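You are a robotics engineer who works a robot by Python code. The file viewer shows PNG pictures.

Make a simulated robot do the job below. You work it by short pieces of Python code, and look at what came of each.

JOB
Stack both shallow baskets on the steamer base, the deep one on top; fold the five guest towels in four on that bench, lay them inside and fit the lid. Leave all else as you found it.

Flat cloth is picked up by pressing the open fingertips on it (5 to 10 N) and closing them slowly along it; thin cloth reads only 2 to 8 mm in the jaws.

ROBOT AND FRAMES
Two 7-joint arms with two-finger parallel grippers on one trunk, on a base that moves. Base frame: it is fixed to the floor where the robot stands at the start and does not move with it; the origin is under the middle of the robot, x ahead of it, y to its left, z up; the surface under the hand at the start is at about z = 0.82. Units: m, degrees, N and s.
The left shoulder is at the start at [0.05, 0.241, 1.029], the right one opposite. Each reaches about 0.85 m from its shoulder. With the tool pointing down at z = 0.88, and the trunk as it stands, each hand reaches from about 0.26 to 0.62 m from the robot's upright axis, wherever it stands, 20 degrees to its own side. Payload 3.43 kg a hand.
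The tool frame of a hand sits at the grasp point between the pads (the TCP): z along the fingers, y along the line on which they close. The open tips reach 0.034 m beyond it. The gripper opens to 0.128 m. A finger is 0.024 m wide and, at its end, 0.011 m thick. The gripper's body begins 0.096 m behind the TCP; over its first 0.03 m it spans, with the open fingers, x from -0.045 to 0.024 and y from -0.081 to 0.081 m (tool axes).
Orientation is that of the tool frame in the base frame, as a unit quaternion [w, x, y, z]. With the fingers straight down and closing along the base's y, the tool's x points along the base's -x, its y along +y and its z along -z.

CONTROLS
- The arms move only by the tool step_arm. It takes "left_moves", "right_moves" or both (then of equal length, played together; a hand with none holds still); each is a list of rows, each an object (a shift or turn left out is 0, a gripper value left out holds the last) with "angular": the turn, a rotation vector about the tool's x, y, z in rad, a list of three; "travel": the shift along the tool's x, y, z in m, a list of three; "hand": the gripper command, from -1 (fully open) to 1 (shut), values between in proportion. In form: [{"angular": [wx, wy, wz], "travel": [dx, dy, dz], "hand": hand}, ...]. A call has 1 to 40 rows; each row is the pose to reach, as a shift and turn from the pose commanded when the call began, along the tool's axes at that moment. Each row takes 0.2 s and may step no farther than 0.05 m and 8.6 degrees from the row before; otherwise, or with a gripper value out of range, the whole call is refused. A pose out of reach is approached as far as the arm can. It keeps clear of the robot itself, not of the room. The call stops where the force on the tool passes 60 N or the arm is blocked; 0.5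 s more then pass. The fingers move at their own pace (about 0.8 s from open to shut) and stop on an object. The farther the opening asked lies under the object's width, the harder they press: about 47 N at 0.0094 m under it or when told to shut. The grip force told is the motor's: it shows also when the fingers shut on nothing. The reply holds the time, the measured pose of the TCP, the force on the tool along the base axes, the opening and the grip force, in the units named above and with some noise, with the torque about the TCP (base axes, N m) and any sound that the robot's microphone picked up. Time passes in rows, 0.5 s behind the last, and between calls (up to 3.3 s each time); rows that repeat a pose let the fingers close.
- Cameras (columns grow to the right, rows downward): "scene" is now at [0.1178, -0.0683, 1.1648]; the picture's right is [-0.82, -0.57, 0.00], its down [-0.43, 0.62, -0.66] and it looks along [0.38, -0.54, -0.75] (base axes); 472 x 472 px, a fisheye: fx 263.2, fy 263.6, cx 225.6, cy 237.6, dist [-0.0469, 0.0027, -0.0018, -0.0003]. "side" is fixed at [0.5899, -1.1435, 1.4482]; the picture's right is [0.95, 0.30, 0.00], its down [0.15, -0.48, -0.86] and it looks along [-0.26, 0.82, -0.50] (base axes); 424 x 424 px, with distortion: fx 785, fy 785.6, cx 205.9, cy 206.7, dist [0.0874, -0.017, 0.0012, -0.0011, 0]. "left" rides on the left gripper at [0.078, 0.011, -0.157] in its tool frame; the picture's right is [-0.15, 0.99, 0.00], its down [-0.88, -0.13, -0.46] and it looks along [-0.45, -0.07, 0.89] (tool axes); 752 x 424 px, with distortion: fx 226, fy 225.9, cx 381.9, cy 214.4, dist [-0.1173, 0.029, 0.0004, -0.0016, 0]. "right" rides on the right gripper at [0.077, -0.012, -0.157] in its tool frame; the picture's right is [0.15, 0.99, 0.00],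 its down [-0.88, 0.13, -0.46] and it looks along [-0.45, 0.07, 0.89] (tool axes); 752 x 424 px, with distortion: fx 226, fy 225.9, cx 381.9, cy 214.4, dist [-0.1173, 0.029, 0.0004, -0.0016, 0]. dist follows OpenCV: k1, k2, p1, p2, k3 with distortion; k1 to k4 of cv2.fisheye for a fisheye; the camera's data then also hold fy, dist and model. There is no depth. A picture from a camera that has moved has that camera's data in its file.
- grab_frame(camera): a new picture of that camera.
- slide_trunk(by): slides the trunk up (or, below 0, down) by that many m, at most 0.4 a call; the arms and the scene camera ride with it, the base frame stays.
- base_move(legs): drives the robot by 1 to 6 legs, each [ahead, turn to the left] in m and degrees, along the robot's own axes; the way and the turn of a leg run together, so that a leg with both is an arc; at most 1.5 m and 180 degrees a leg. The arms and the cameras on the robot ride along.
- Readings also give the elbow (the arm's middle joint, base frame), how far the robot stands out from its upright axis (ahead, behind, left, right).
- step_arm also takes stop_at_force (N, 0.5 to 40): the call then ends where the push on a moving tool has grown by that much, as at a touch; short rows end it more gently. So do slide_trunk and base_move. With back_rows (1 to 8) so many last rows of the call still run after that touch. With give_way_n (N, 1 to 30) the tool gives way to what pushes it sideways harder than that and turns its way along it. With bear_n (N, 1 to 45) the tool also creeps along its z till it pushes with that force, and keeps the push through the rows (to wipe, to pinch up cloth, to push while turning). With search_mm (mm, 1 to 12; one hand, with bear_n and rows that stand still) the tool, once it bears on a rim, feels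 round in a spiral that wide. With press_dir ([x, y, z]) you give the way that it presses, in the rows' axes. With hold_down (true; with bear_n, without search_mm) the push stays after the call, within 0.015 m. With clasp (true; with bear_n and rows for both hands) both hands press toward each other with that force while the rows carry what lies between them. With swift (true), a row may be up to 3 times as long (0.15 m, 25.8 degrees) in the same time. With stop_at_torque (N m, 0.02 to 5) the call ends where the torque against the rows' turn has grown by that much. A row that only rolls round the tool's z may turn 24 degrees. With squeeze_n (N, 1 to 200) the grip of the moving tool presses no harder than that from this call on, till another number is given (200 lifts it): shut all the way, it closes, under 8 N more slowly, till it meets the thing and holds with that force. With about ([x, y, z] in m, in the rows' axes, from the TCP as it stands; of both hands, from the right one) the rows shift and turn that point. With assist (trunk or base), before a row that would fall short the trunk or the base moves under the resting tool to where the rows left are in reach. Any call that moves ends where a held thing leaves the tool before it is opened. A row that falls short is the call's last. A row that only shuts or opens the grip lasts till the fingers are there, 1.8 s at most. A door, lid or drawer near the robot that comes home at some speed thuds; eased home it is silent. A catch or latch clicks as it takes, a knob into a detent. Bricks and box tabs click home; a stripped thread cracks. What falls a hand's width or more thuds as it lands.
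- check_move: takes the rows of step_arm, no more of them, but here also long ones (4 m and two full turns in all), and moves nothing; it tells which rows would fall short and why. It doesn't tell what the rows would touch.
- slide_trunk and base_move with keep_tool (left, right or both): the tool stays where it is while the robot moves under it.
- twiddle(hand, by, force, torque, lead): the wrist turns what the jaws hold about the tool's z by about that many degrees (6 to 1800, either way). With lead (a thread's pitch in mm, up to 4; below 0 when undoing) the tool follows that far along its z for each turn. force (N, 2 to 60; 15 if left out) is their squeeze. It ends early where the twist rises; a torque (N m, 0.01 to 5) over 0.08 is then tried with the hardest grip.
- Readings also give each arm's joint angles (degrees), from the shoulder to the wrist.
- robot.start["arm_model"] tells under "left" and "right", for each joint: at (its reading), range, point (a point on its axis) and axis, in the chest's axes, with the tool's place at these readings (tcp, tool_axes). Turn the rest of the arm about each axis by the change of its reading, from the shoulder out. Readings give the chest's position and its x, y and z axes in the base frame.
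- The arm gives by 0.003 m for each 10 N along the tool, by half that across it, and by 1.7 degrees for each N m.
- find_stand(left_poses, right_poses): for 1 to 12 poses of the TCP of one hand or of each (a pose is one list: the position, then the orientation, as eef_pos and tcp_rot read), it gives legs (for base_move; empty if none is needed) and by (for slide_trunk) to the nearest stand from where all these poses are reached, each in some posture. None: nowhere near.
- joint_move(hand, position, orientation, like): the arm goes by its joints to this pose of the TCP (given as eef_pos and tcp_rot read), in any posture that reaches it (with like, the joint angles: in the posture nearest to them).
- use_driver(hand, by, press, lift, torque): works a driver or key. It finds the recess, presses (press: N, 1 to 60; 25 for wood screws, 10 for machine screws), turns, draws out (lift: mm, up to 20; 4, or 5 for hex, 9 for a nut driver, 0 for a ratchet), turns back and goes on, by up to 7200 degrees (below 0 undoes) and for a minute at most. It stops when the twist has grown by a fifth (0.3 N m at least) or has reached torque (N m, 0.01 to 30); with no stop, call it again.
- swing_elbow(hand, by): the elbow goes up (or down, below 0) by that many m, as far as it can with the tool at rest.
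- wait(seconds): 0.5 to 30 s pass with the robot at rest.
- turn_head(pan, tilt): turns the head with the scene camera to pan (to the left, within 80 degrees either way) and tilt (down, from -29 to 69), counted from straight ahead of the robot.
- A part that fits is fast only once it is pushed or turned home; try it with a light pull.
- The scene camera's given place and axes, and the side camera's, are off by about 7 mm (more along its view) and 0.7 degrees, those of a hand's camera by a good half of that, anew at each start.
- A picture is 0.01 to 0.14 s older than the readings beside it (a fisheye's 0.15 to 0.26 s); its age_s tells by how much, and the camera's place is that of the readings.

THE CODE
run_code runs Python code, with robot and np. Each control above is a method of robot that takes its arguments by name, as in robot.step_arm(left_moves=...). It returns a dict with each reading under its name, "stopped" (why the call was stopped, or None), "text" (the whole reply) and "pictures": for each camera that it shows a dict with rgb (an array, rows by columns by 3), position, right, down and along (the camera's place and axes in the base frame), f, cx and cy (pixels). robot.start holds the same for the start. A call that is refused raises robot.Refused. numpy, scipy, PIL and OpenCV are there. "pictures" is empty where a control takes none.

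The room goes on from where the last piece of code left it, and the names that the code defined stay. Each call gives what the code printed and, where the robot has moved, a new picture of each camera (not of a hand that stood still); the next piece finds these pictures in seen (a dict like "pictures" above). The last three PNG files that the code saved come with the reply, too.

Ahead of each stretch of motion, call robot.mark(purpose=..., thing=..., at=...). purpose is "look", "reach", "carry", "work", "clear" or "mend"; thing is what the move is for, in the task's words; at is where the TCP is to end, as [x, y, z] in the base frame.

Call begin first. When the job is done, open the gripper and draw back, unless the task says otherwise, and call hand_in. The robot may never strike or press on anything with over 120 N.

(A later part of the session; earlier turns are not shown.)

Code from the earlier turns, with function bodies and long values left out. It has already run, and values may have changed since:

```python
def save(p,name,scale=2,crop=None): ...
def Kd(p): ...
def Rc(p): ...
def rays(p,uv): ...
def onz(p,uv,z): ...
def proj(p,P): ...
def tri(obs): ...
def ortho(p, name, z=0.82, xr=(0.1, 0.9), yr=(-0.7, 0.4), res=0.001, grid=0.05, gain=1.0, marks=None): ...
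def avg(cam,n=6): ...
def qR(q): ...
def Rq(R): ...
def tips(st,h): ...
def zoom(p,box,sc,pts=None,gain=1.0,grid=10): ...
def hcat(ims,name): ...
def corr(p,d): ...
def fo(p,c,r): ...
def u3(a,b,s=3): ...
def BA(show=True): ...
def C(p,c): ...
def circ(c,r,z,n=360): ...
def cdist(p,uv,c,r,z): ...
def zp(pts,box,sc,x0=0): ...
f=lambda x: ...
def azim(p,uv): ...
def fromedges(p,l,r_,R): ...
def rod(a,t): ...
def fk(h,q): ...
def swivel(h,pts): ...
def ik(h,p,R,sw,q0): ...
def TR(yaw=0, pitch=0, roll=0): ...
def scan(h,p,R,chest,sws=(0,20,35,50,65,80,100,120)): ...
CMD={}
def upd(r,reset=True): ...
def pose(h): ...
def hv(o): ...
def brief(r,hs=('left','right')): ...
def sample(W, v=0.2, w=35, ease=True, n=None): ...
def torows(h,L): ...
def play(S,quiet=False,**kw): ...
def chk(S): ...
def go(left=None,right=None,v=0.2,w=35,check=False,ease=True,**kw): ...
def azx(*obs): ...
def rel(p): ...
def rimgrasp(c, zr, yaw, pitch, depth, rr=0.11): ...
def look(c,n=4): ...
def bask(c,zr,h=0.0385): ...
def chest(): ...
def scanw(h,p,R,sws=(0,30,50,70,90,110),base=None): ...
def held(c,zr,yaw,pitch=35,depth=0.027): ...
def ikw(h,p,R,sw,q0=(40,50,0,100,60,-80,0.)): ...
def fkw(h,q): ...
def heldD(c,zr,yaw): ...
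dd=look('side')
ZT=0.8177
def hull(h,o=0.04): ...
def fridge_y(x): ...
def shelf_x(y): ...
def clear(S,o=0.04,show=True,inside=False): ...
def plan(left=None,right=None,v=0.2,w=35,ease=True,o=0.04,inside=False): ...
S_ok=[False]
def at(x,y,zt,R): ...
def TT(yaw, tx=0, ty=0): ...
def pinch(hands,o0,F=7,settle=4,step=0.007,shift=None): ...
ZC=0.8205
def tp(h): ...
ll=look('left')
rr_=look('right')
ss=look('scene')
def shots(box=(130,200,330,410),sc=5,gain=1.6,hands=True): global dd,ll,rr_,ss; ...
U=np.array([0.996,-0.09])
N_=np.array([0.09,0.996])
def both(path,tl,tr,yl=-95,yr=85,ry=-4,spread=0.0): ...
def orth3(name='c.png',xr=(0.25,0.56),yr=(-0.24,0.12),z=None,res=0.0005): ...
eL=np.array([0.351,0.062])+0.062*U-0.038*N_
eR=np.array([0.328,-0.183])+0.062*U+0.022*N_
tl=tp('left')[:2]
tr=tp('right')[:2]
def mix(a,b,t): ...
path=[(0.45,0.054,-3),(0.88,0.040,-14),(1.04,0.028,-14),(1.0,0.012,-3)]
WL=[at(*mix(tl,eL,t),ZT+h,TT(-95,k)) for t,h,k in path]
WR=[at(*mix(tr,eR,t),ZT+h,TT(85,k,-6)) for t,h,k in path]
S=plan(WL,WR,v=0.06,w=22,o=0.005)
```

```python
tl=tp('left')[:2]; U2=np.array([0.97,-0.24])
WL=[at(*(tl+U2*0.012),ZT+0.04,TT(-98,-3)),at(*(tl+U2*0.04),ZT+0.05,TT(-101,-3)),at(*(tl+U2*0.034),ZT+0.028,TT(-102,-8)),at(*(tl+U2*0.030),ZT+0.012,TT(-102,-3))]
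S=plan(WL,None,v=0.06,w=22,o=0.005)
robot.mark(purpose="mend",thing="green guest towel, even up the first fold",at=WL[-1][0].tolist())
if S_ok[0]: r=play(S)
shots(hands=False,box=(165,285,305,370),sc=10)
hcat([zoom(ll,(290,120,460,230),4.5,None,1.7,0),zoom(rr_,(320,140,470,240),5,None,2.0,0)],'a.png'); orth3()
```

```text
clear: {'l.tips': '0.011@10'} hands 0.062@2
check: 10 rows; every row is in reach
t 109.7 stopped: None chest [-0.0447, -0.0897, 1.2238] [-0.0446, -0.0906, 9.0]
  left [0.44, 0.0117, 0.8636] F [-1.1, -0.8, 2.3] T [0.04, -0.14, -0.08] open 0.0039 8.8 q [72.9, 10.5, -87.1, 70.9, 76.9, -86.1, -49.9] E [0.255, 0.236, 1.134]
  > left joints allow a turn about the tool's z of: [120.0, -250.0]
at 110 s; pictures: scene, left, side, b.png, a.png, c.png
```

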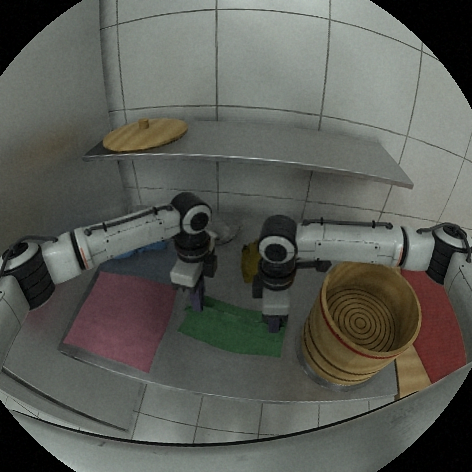

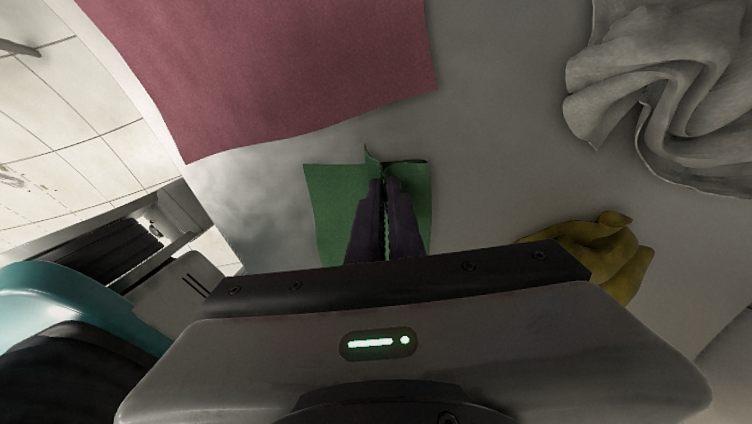

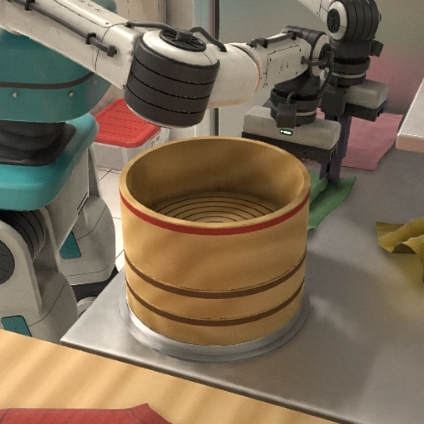

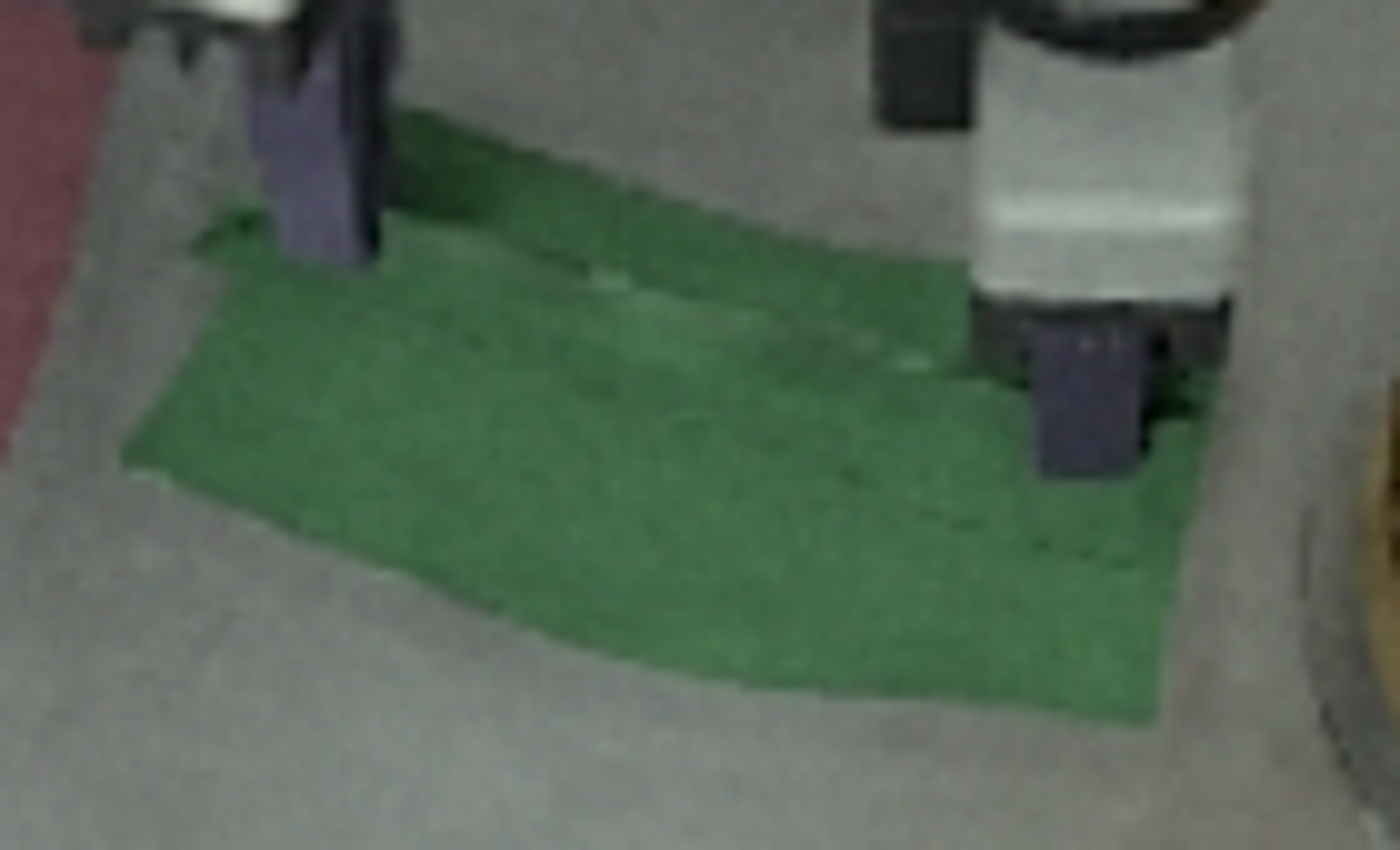

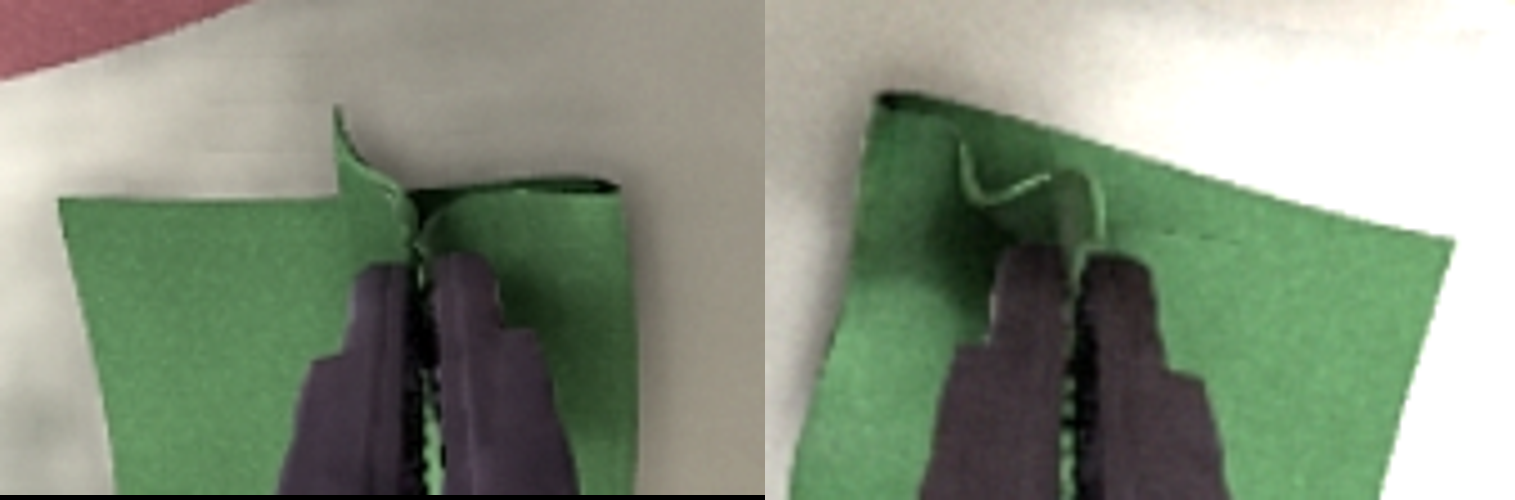

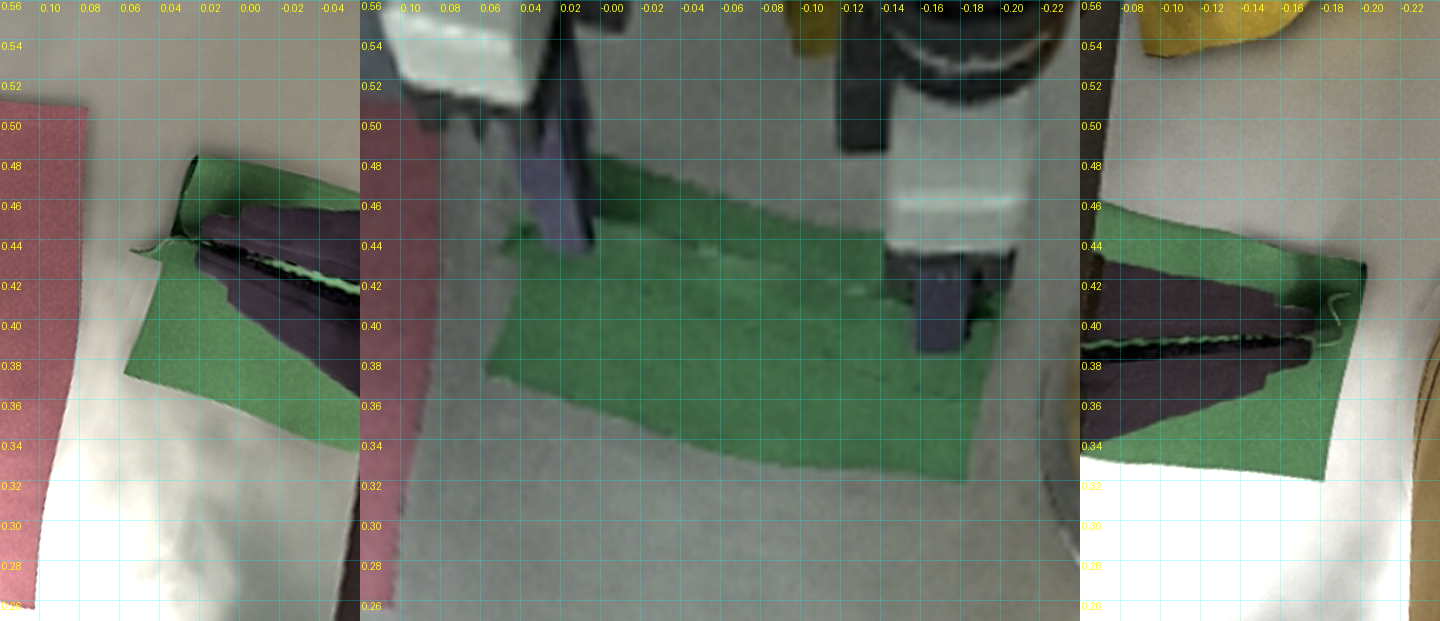

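```python
def unpinch(dirs,h=0.0065,o=0.056,Rs=None,lift=0.05,n=4):
    S={}
    for k,d in dirs.items():
        t=tp(k)[:2]; R=Rs[k] if Rs else CMD[k][1]; d=np.array(d)
        L=[(*at(*t,ZT+h,R),None)]*2
        for i in range(1,n+1): L.append((*at(*(t+d*(o-0.004)/2*i/n),ZT+h,R),0.004+(o-0.004)*i/n))
        e=t+d*(o-0.004)/2
        L+=[(*at(*e,ZT+h+0.001,R),o),(*at(*e,ZT+h+0.012,R),o),(*at(*e,ZT+h+lift*0.65,R),o),(*at(*e,ZT+h+lift,R),o)]
        S[k]=L
    return S
S=unpinch({'left':-U2,'right':-np.array([0.99,-0.12])},Rs={'left':TT(-102),'right':TT(85,0,-5)})
clear(S); chk(S)
robot.mark(purpose="clear",thing="green guest towel, after the first fold",at=S['right'][-1][0].tolist())
r=play(S)
shots(hands=False,box=(165,285,305,370),sc=10)
hcat([zoom(ll,(290,120,460,250),4.5,None,1.7,0),zoom(rr_,(300,120,470,250),4.5,None,2.0,0)],'a.png'); orth3()
```

```text
clear: {'l.tips': '0.006@1', 'r.stack': '0.015@1', 'r.tips': '0.005@6'} hands 0.070@1
check: 10 rows; every row is in reach
t 112.2 stopped: None chest [-0.0445, -0.0898, 1.2249] [-0.0446, -0.0906, 9.0]
  left [0.4131, 0.0186, 0.9079] F [-0.6, 0.0, -0.4] T [0.1, -0.14, -0.17] open 0.0561 0.0 q [76.4, 17.0, -86.4, 86.4, 77.2, -88.6, -41.5] E [0.249, 0.271, 1.155]
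  right [0.3662, -0.1624, 0.9061] F [-0.2, 0.1, -1.2] T [0.16, -0.32, -0.02] open 0.0559 0.0 q [79.1, 34.2, -92.9, 110.3, 78.2, -89.7, 0.7] E [0.324, -0.438, 1.173]
  > left joints allow a turn about the tool's z of: [130.0, -230.0]
  > right joints allow a turn about the tool's z of: [180.0, -170.0]
at 112 s; pictures: scene, right, left, side, b.png, a.png, c.png
```

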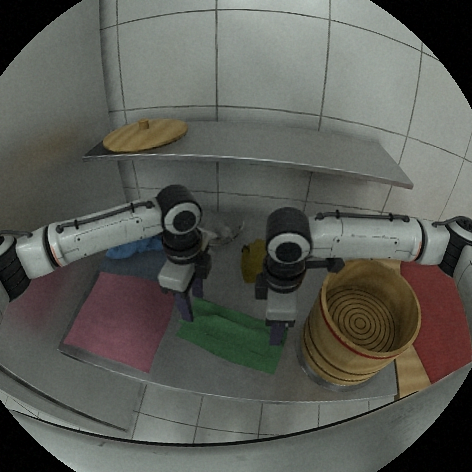

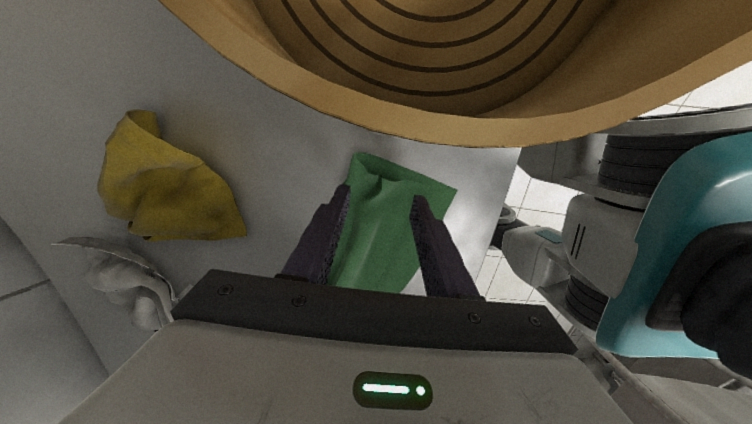

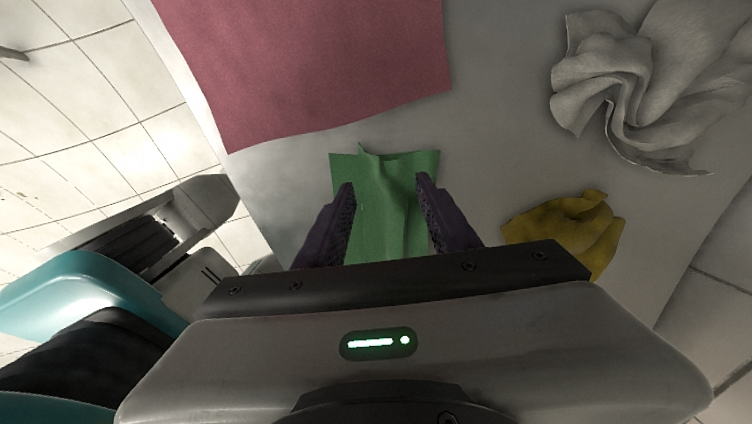

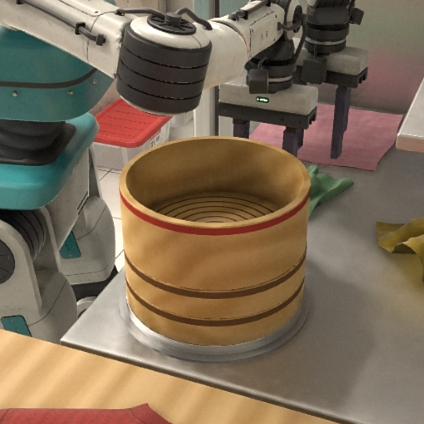

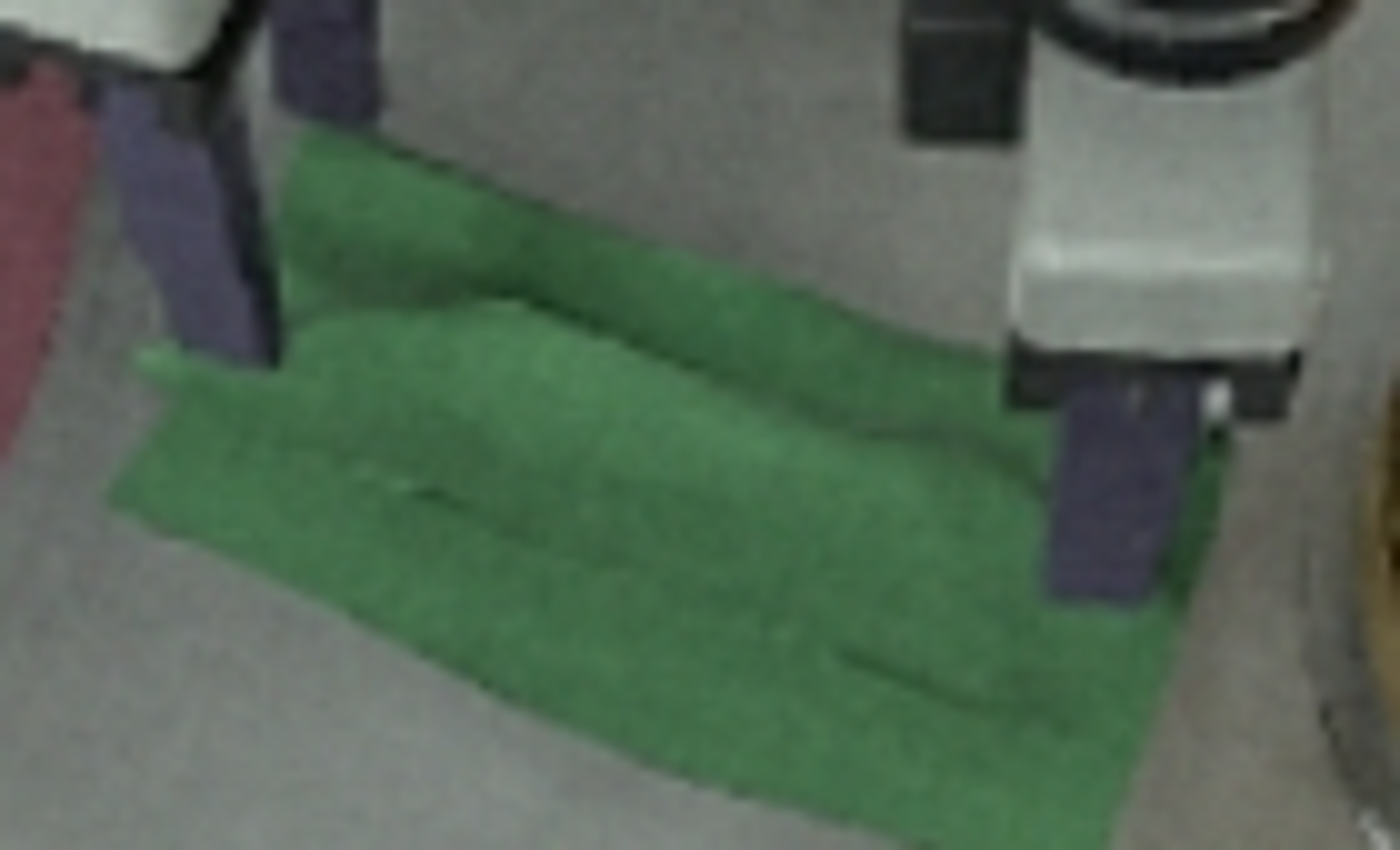

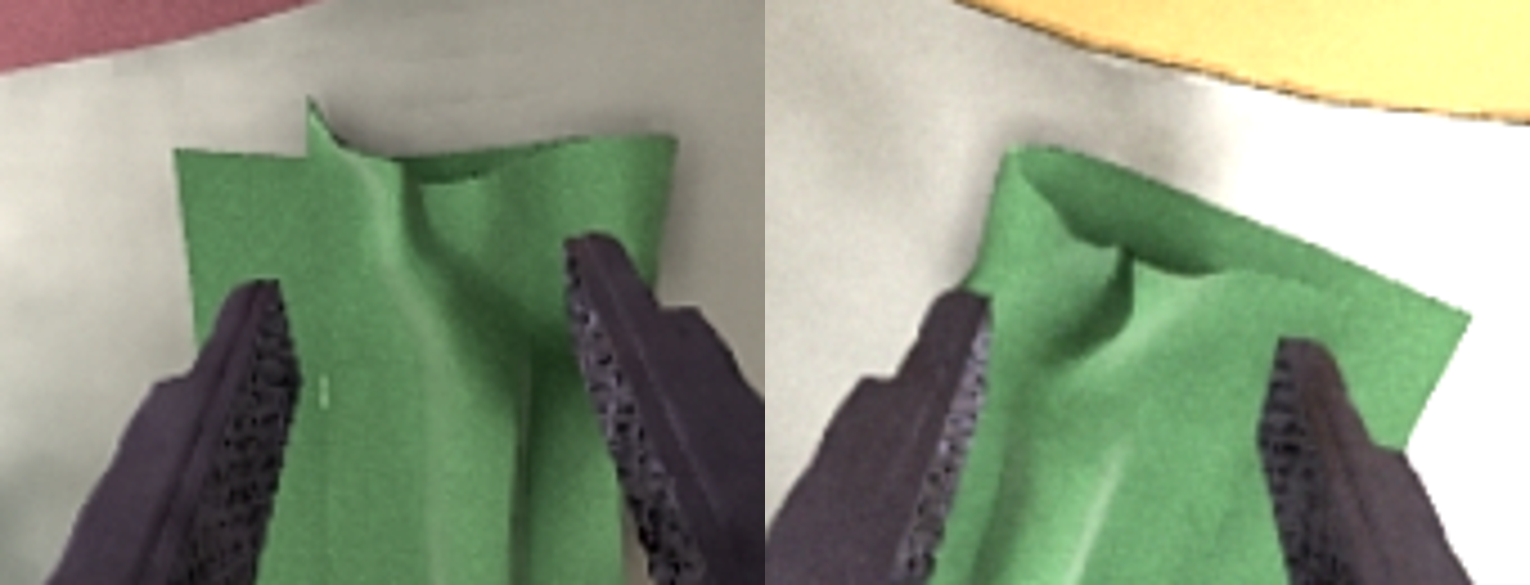

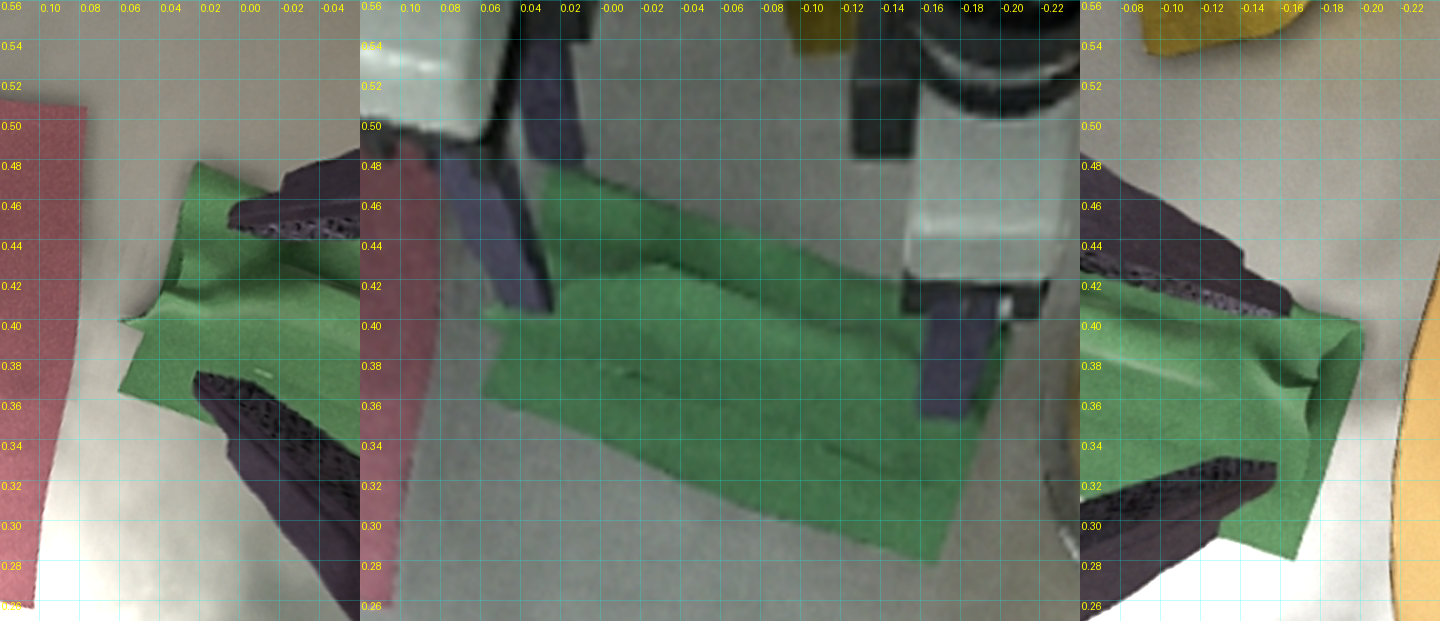

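```python
PARK=at(0.575,0.20,0.905,TT(-70,25))
RG2=TT(-20); c2=np.array([0.370,-0.070])
tl=tp('left'); tr=tp('right')
WL=[at(0.47,0.08,0.895,TT(-92,8)),at(0.54,0.16,0.905,TT(-80,18)),PARK]
WR=[(*at(0.368,-0.115,0.89,TT(60,0,-2)),0.07),at(0.37,-0.075,0.885,TT(15)),at(*c2,ZT+0.05,RG2)]
S=plan(WL,WR,v=0.16,w=40,o=0.07)
robot.mark(purpose="reach",thing="green guest towel, middle of the strip",at=[*c2.tolist(),0.86])
if S_ok[0]: r=play(S)
shots(hands=False,box=(165,275,305,385),sc=8)
zoom(rr_,(180,60,600,300),3.5,None,1.7,0).save('a.png')
hcat([ortho(rr_,None,z=0.823,xr=(0.25,0.52),yr=(-0.24,0.1),res=0.0005,grid=0.02,gain=1.8),ortho(ss,None,z=0.823,xr=(0.25,0.52),yr=(-0.24,0.1),res=0.0005,grid=0.02,gain=1.8)],'c.png')
```

```text
clear: {'l.shelf': '0.054@14', 'l.tips': '0.060@1', 'l.elbowworst': '0.010@15', 'r.stack': '0.060@1', 'r.tips': '0.050@15'} hands 0.077@1
check: 15 rows; every row is in reach
t 115.6 stopped: None chest [-0.0447, -0.0896, 1.2256] [-0.0446, -0.0906, 9.0]
  left [0.5605, 0.202, 0.935] F [-1.9, -0.9, 1.6] T [0.21, -0.13, -0.05] open 0.0561 0.1 q [75.3, 34.6, -80.4, 77.6, 63.6, -67.9, -33.5] E [0.201, 0.352, 1.161]
  right [0.3709, -0.0706, 0.8997] F [1.0, -0.2, -2.9] T [-0.06, -0.28, 0.14] open 0.0699 0.0 q [71.9, 20.6, -85.1, 99.4, 73.3, -91.4, 106.7] E [0.334, -0.368, 1.135]
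  > left joints allow a turn about the tool's z of: [140.0, -260.0]
  > right joints allow a turn about the tool's z of: [80.0, -280.0]
at 116 s; pictures: scene, right, left, side, b.png, a.png, c.png
```

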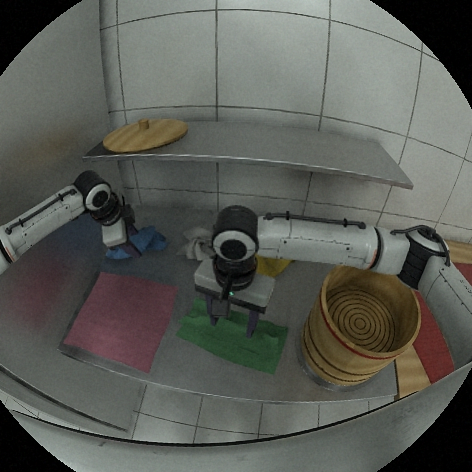

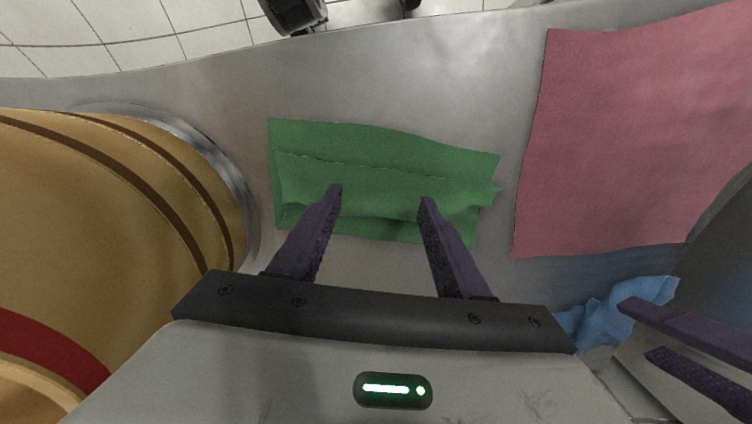

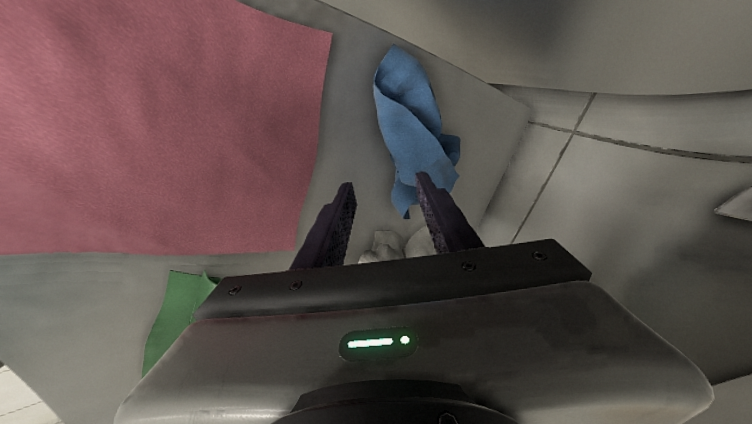

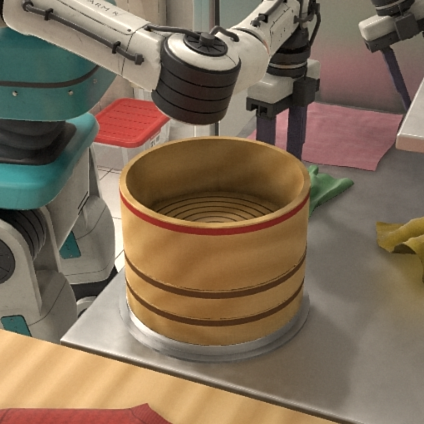

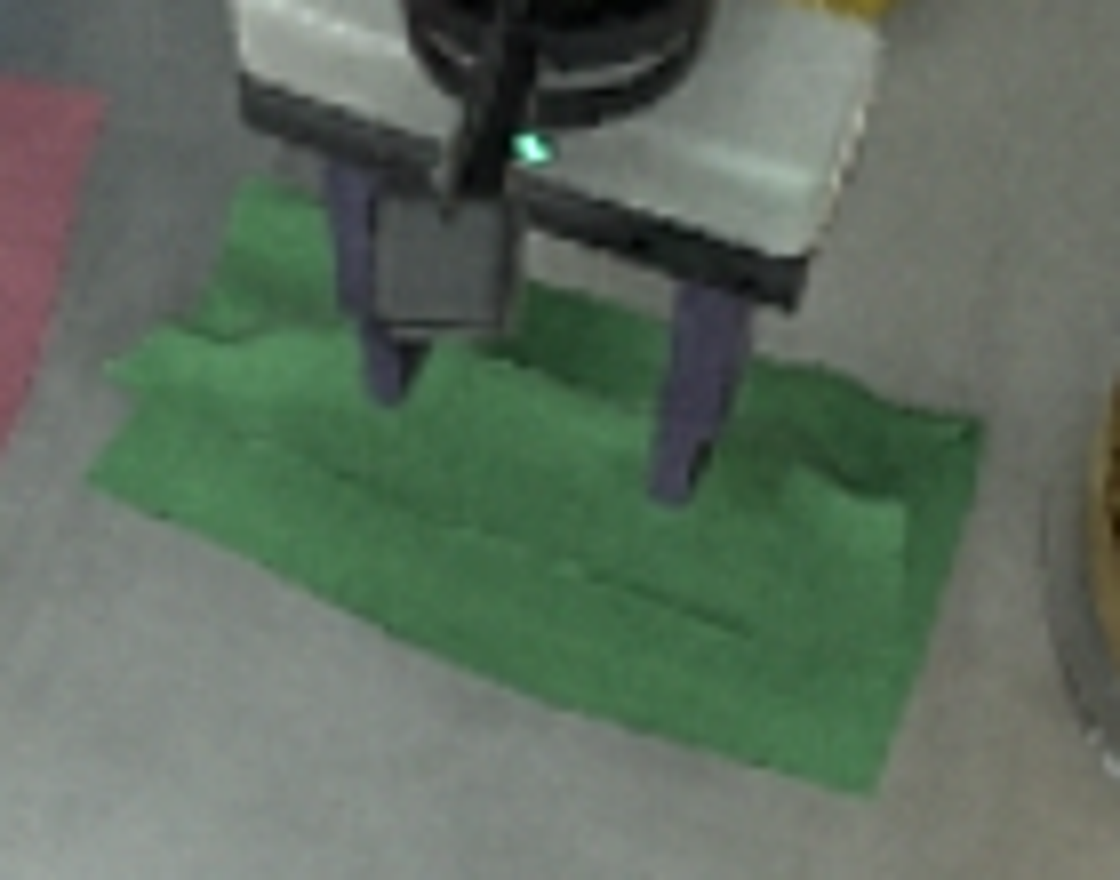

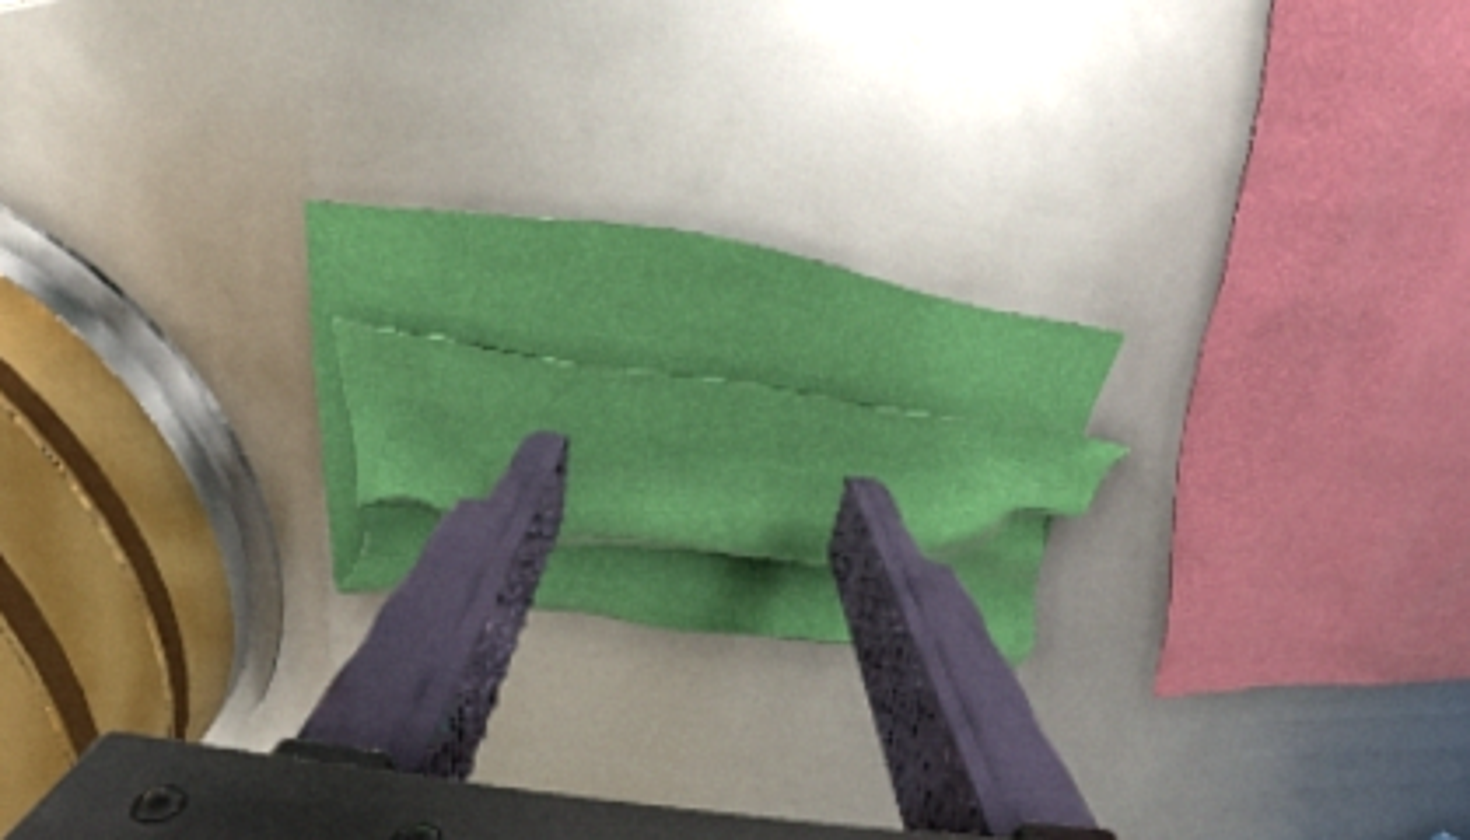

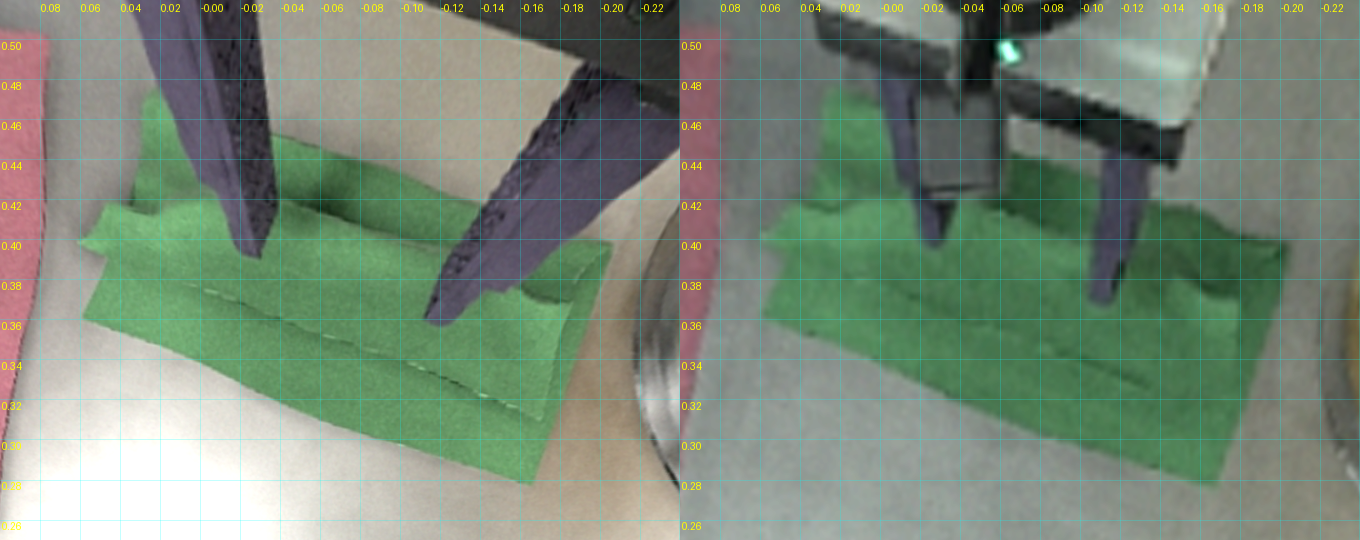

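```python
def pinch(hands,o0,F=6,settle=3,step=0.005,shift=None):
    os_=[o0]*settle; o=o0
    while o-step>0.0135: o-=step; os_.append(o)
    S={}
    for h in hands:
        p,R=CMD[h]; L=[]; sh=np.zeros(3) if not shift or h not in shift else np.array(shift[h])
        for i,o in enumerate(os_): L.append((p+sh*(o0-o)/o0+R[:,0]*0.00012*max(0,i-settle+1),R,o))
        L+=[(L[-1][0]+sh*os_[-1]/o0*0.7,R,0.0)]*2
        S[h]=L
    return play(S,bear_n=F)
c2=np.array([0.377,-0.0735])
r=go(None,[at(*c2,ZT+0.025,RG2),at(*c2,ZT+0.009,RG2)],v=[0.08,0.05],quiet=True)
r=pinch(('right',),0.07)
rr_=look('right'); zoom(rr_,(220,80,560,290),4,None,1.7,0).save('a.png')
```

```text
t 133.5 stopped: None chest [-0.0448, -0.0897, 1.2256] [-0.0446, -0.0906, 9.0]
  right [0.3766, -0.0731, 0.8562] F [0.9, 0.7, 6.4] T [-0.11, -0.21, 0.0] open 0.0085 45.2 q [68.5, 20.6, -88.1, 96.0, 69.4, -86.4, 104.6] E [0.328, -0.369, 1.117]
  > left_mean force: [-2.28, -0.53, 0.03]
  > right_mean force: [0.21, 0.25, 6.41]
  > right joints allow a turn about the tool's z of: [70.0, -280.0]
at 133 s; pictures: scene, right, side, a.png
```

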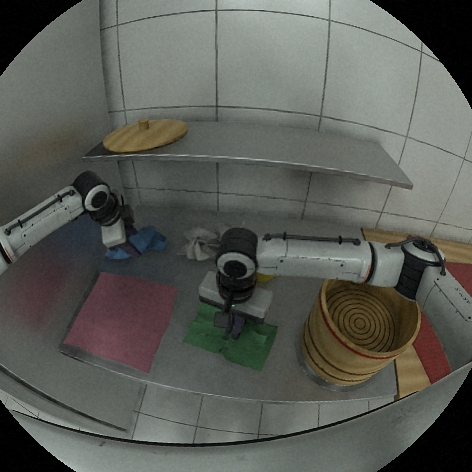

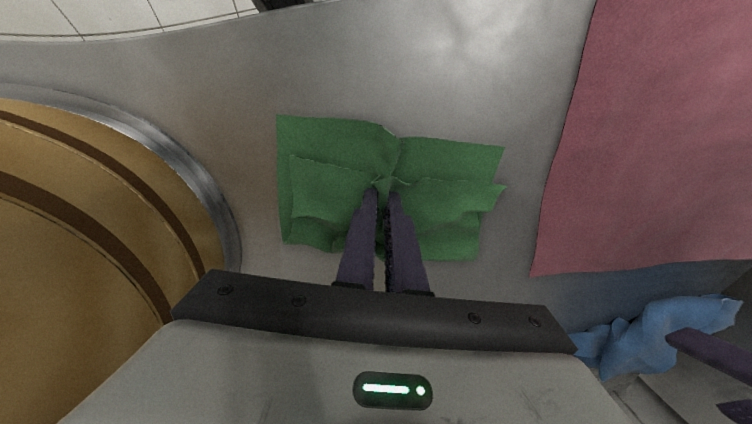

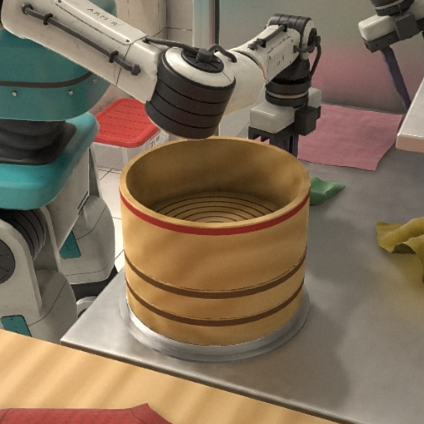

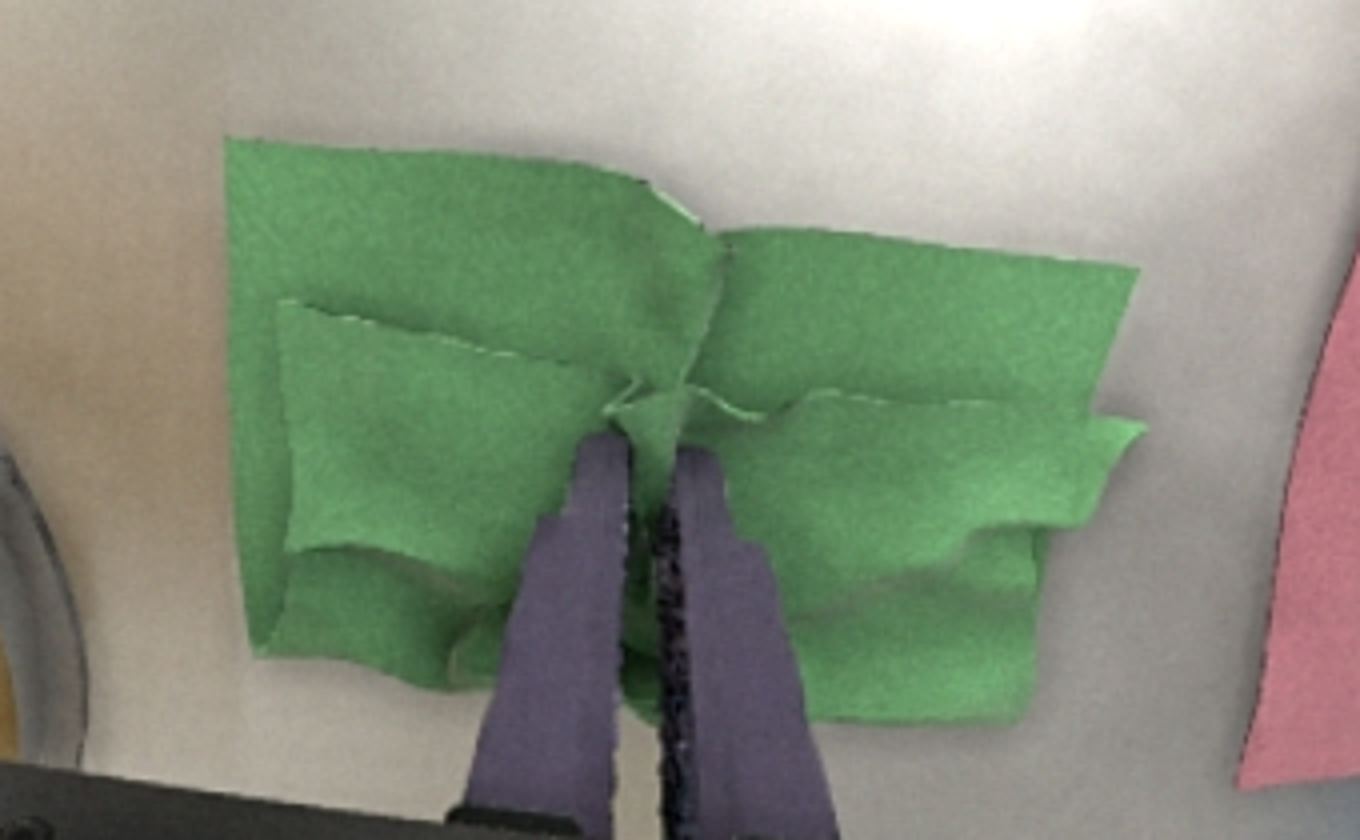

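```python
tr=tp('right')
WR=[at(tr[0],tr[1],ZT+0.03,RG2),at(0.383,-0.05,ZT+0.10,TT(-17)),at(0.395,-0.005,ZT+0.135,TT(-12))]
S=plan(None,WR,v=[0.05,0.09,0.09],o=0.009)
robot.mark(purpose="work",thing="green guest towel, second fold",at=WR[-1][0].tolist())
if S_ok[0]: r=play(S)
shots(hands=False,box=(140,240,305,385),sc=7)
hcat([zoom(rr_,(290,110,480,280),4,None,1.7,0),zoom(dd,(230,60,350,200),5,None,1.2,0)],'a.png'); zoom(ll,(60,150,330,400),4,None,1.5,0).save('c.png')
```

```text
clear: {'r.tips': '0.007@1'} hands 0.086@12
check: 12 rows; every row is in reach
t 136.2 stopped: None chest [-0.0445, -0.0897, 1.224] [-0.0446, -0.0906, 9.0]
  right [0.3947, -0.0052, 0.9849] F [0.5, 0.0, -1.7] T [-0.08, -0.27, -0.09] open 0.008 43.4 q [82.0, 8.1, -80.5, 85.4, 81.4, -98.0, 96.7] E [0.348, -0.299, 1.184]
  > right joints allow a turn about the tool's z of: [80.0, -260.0]
at 137 s; pictures: scene, right, side, b.png, a.png, c.png
```

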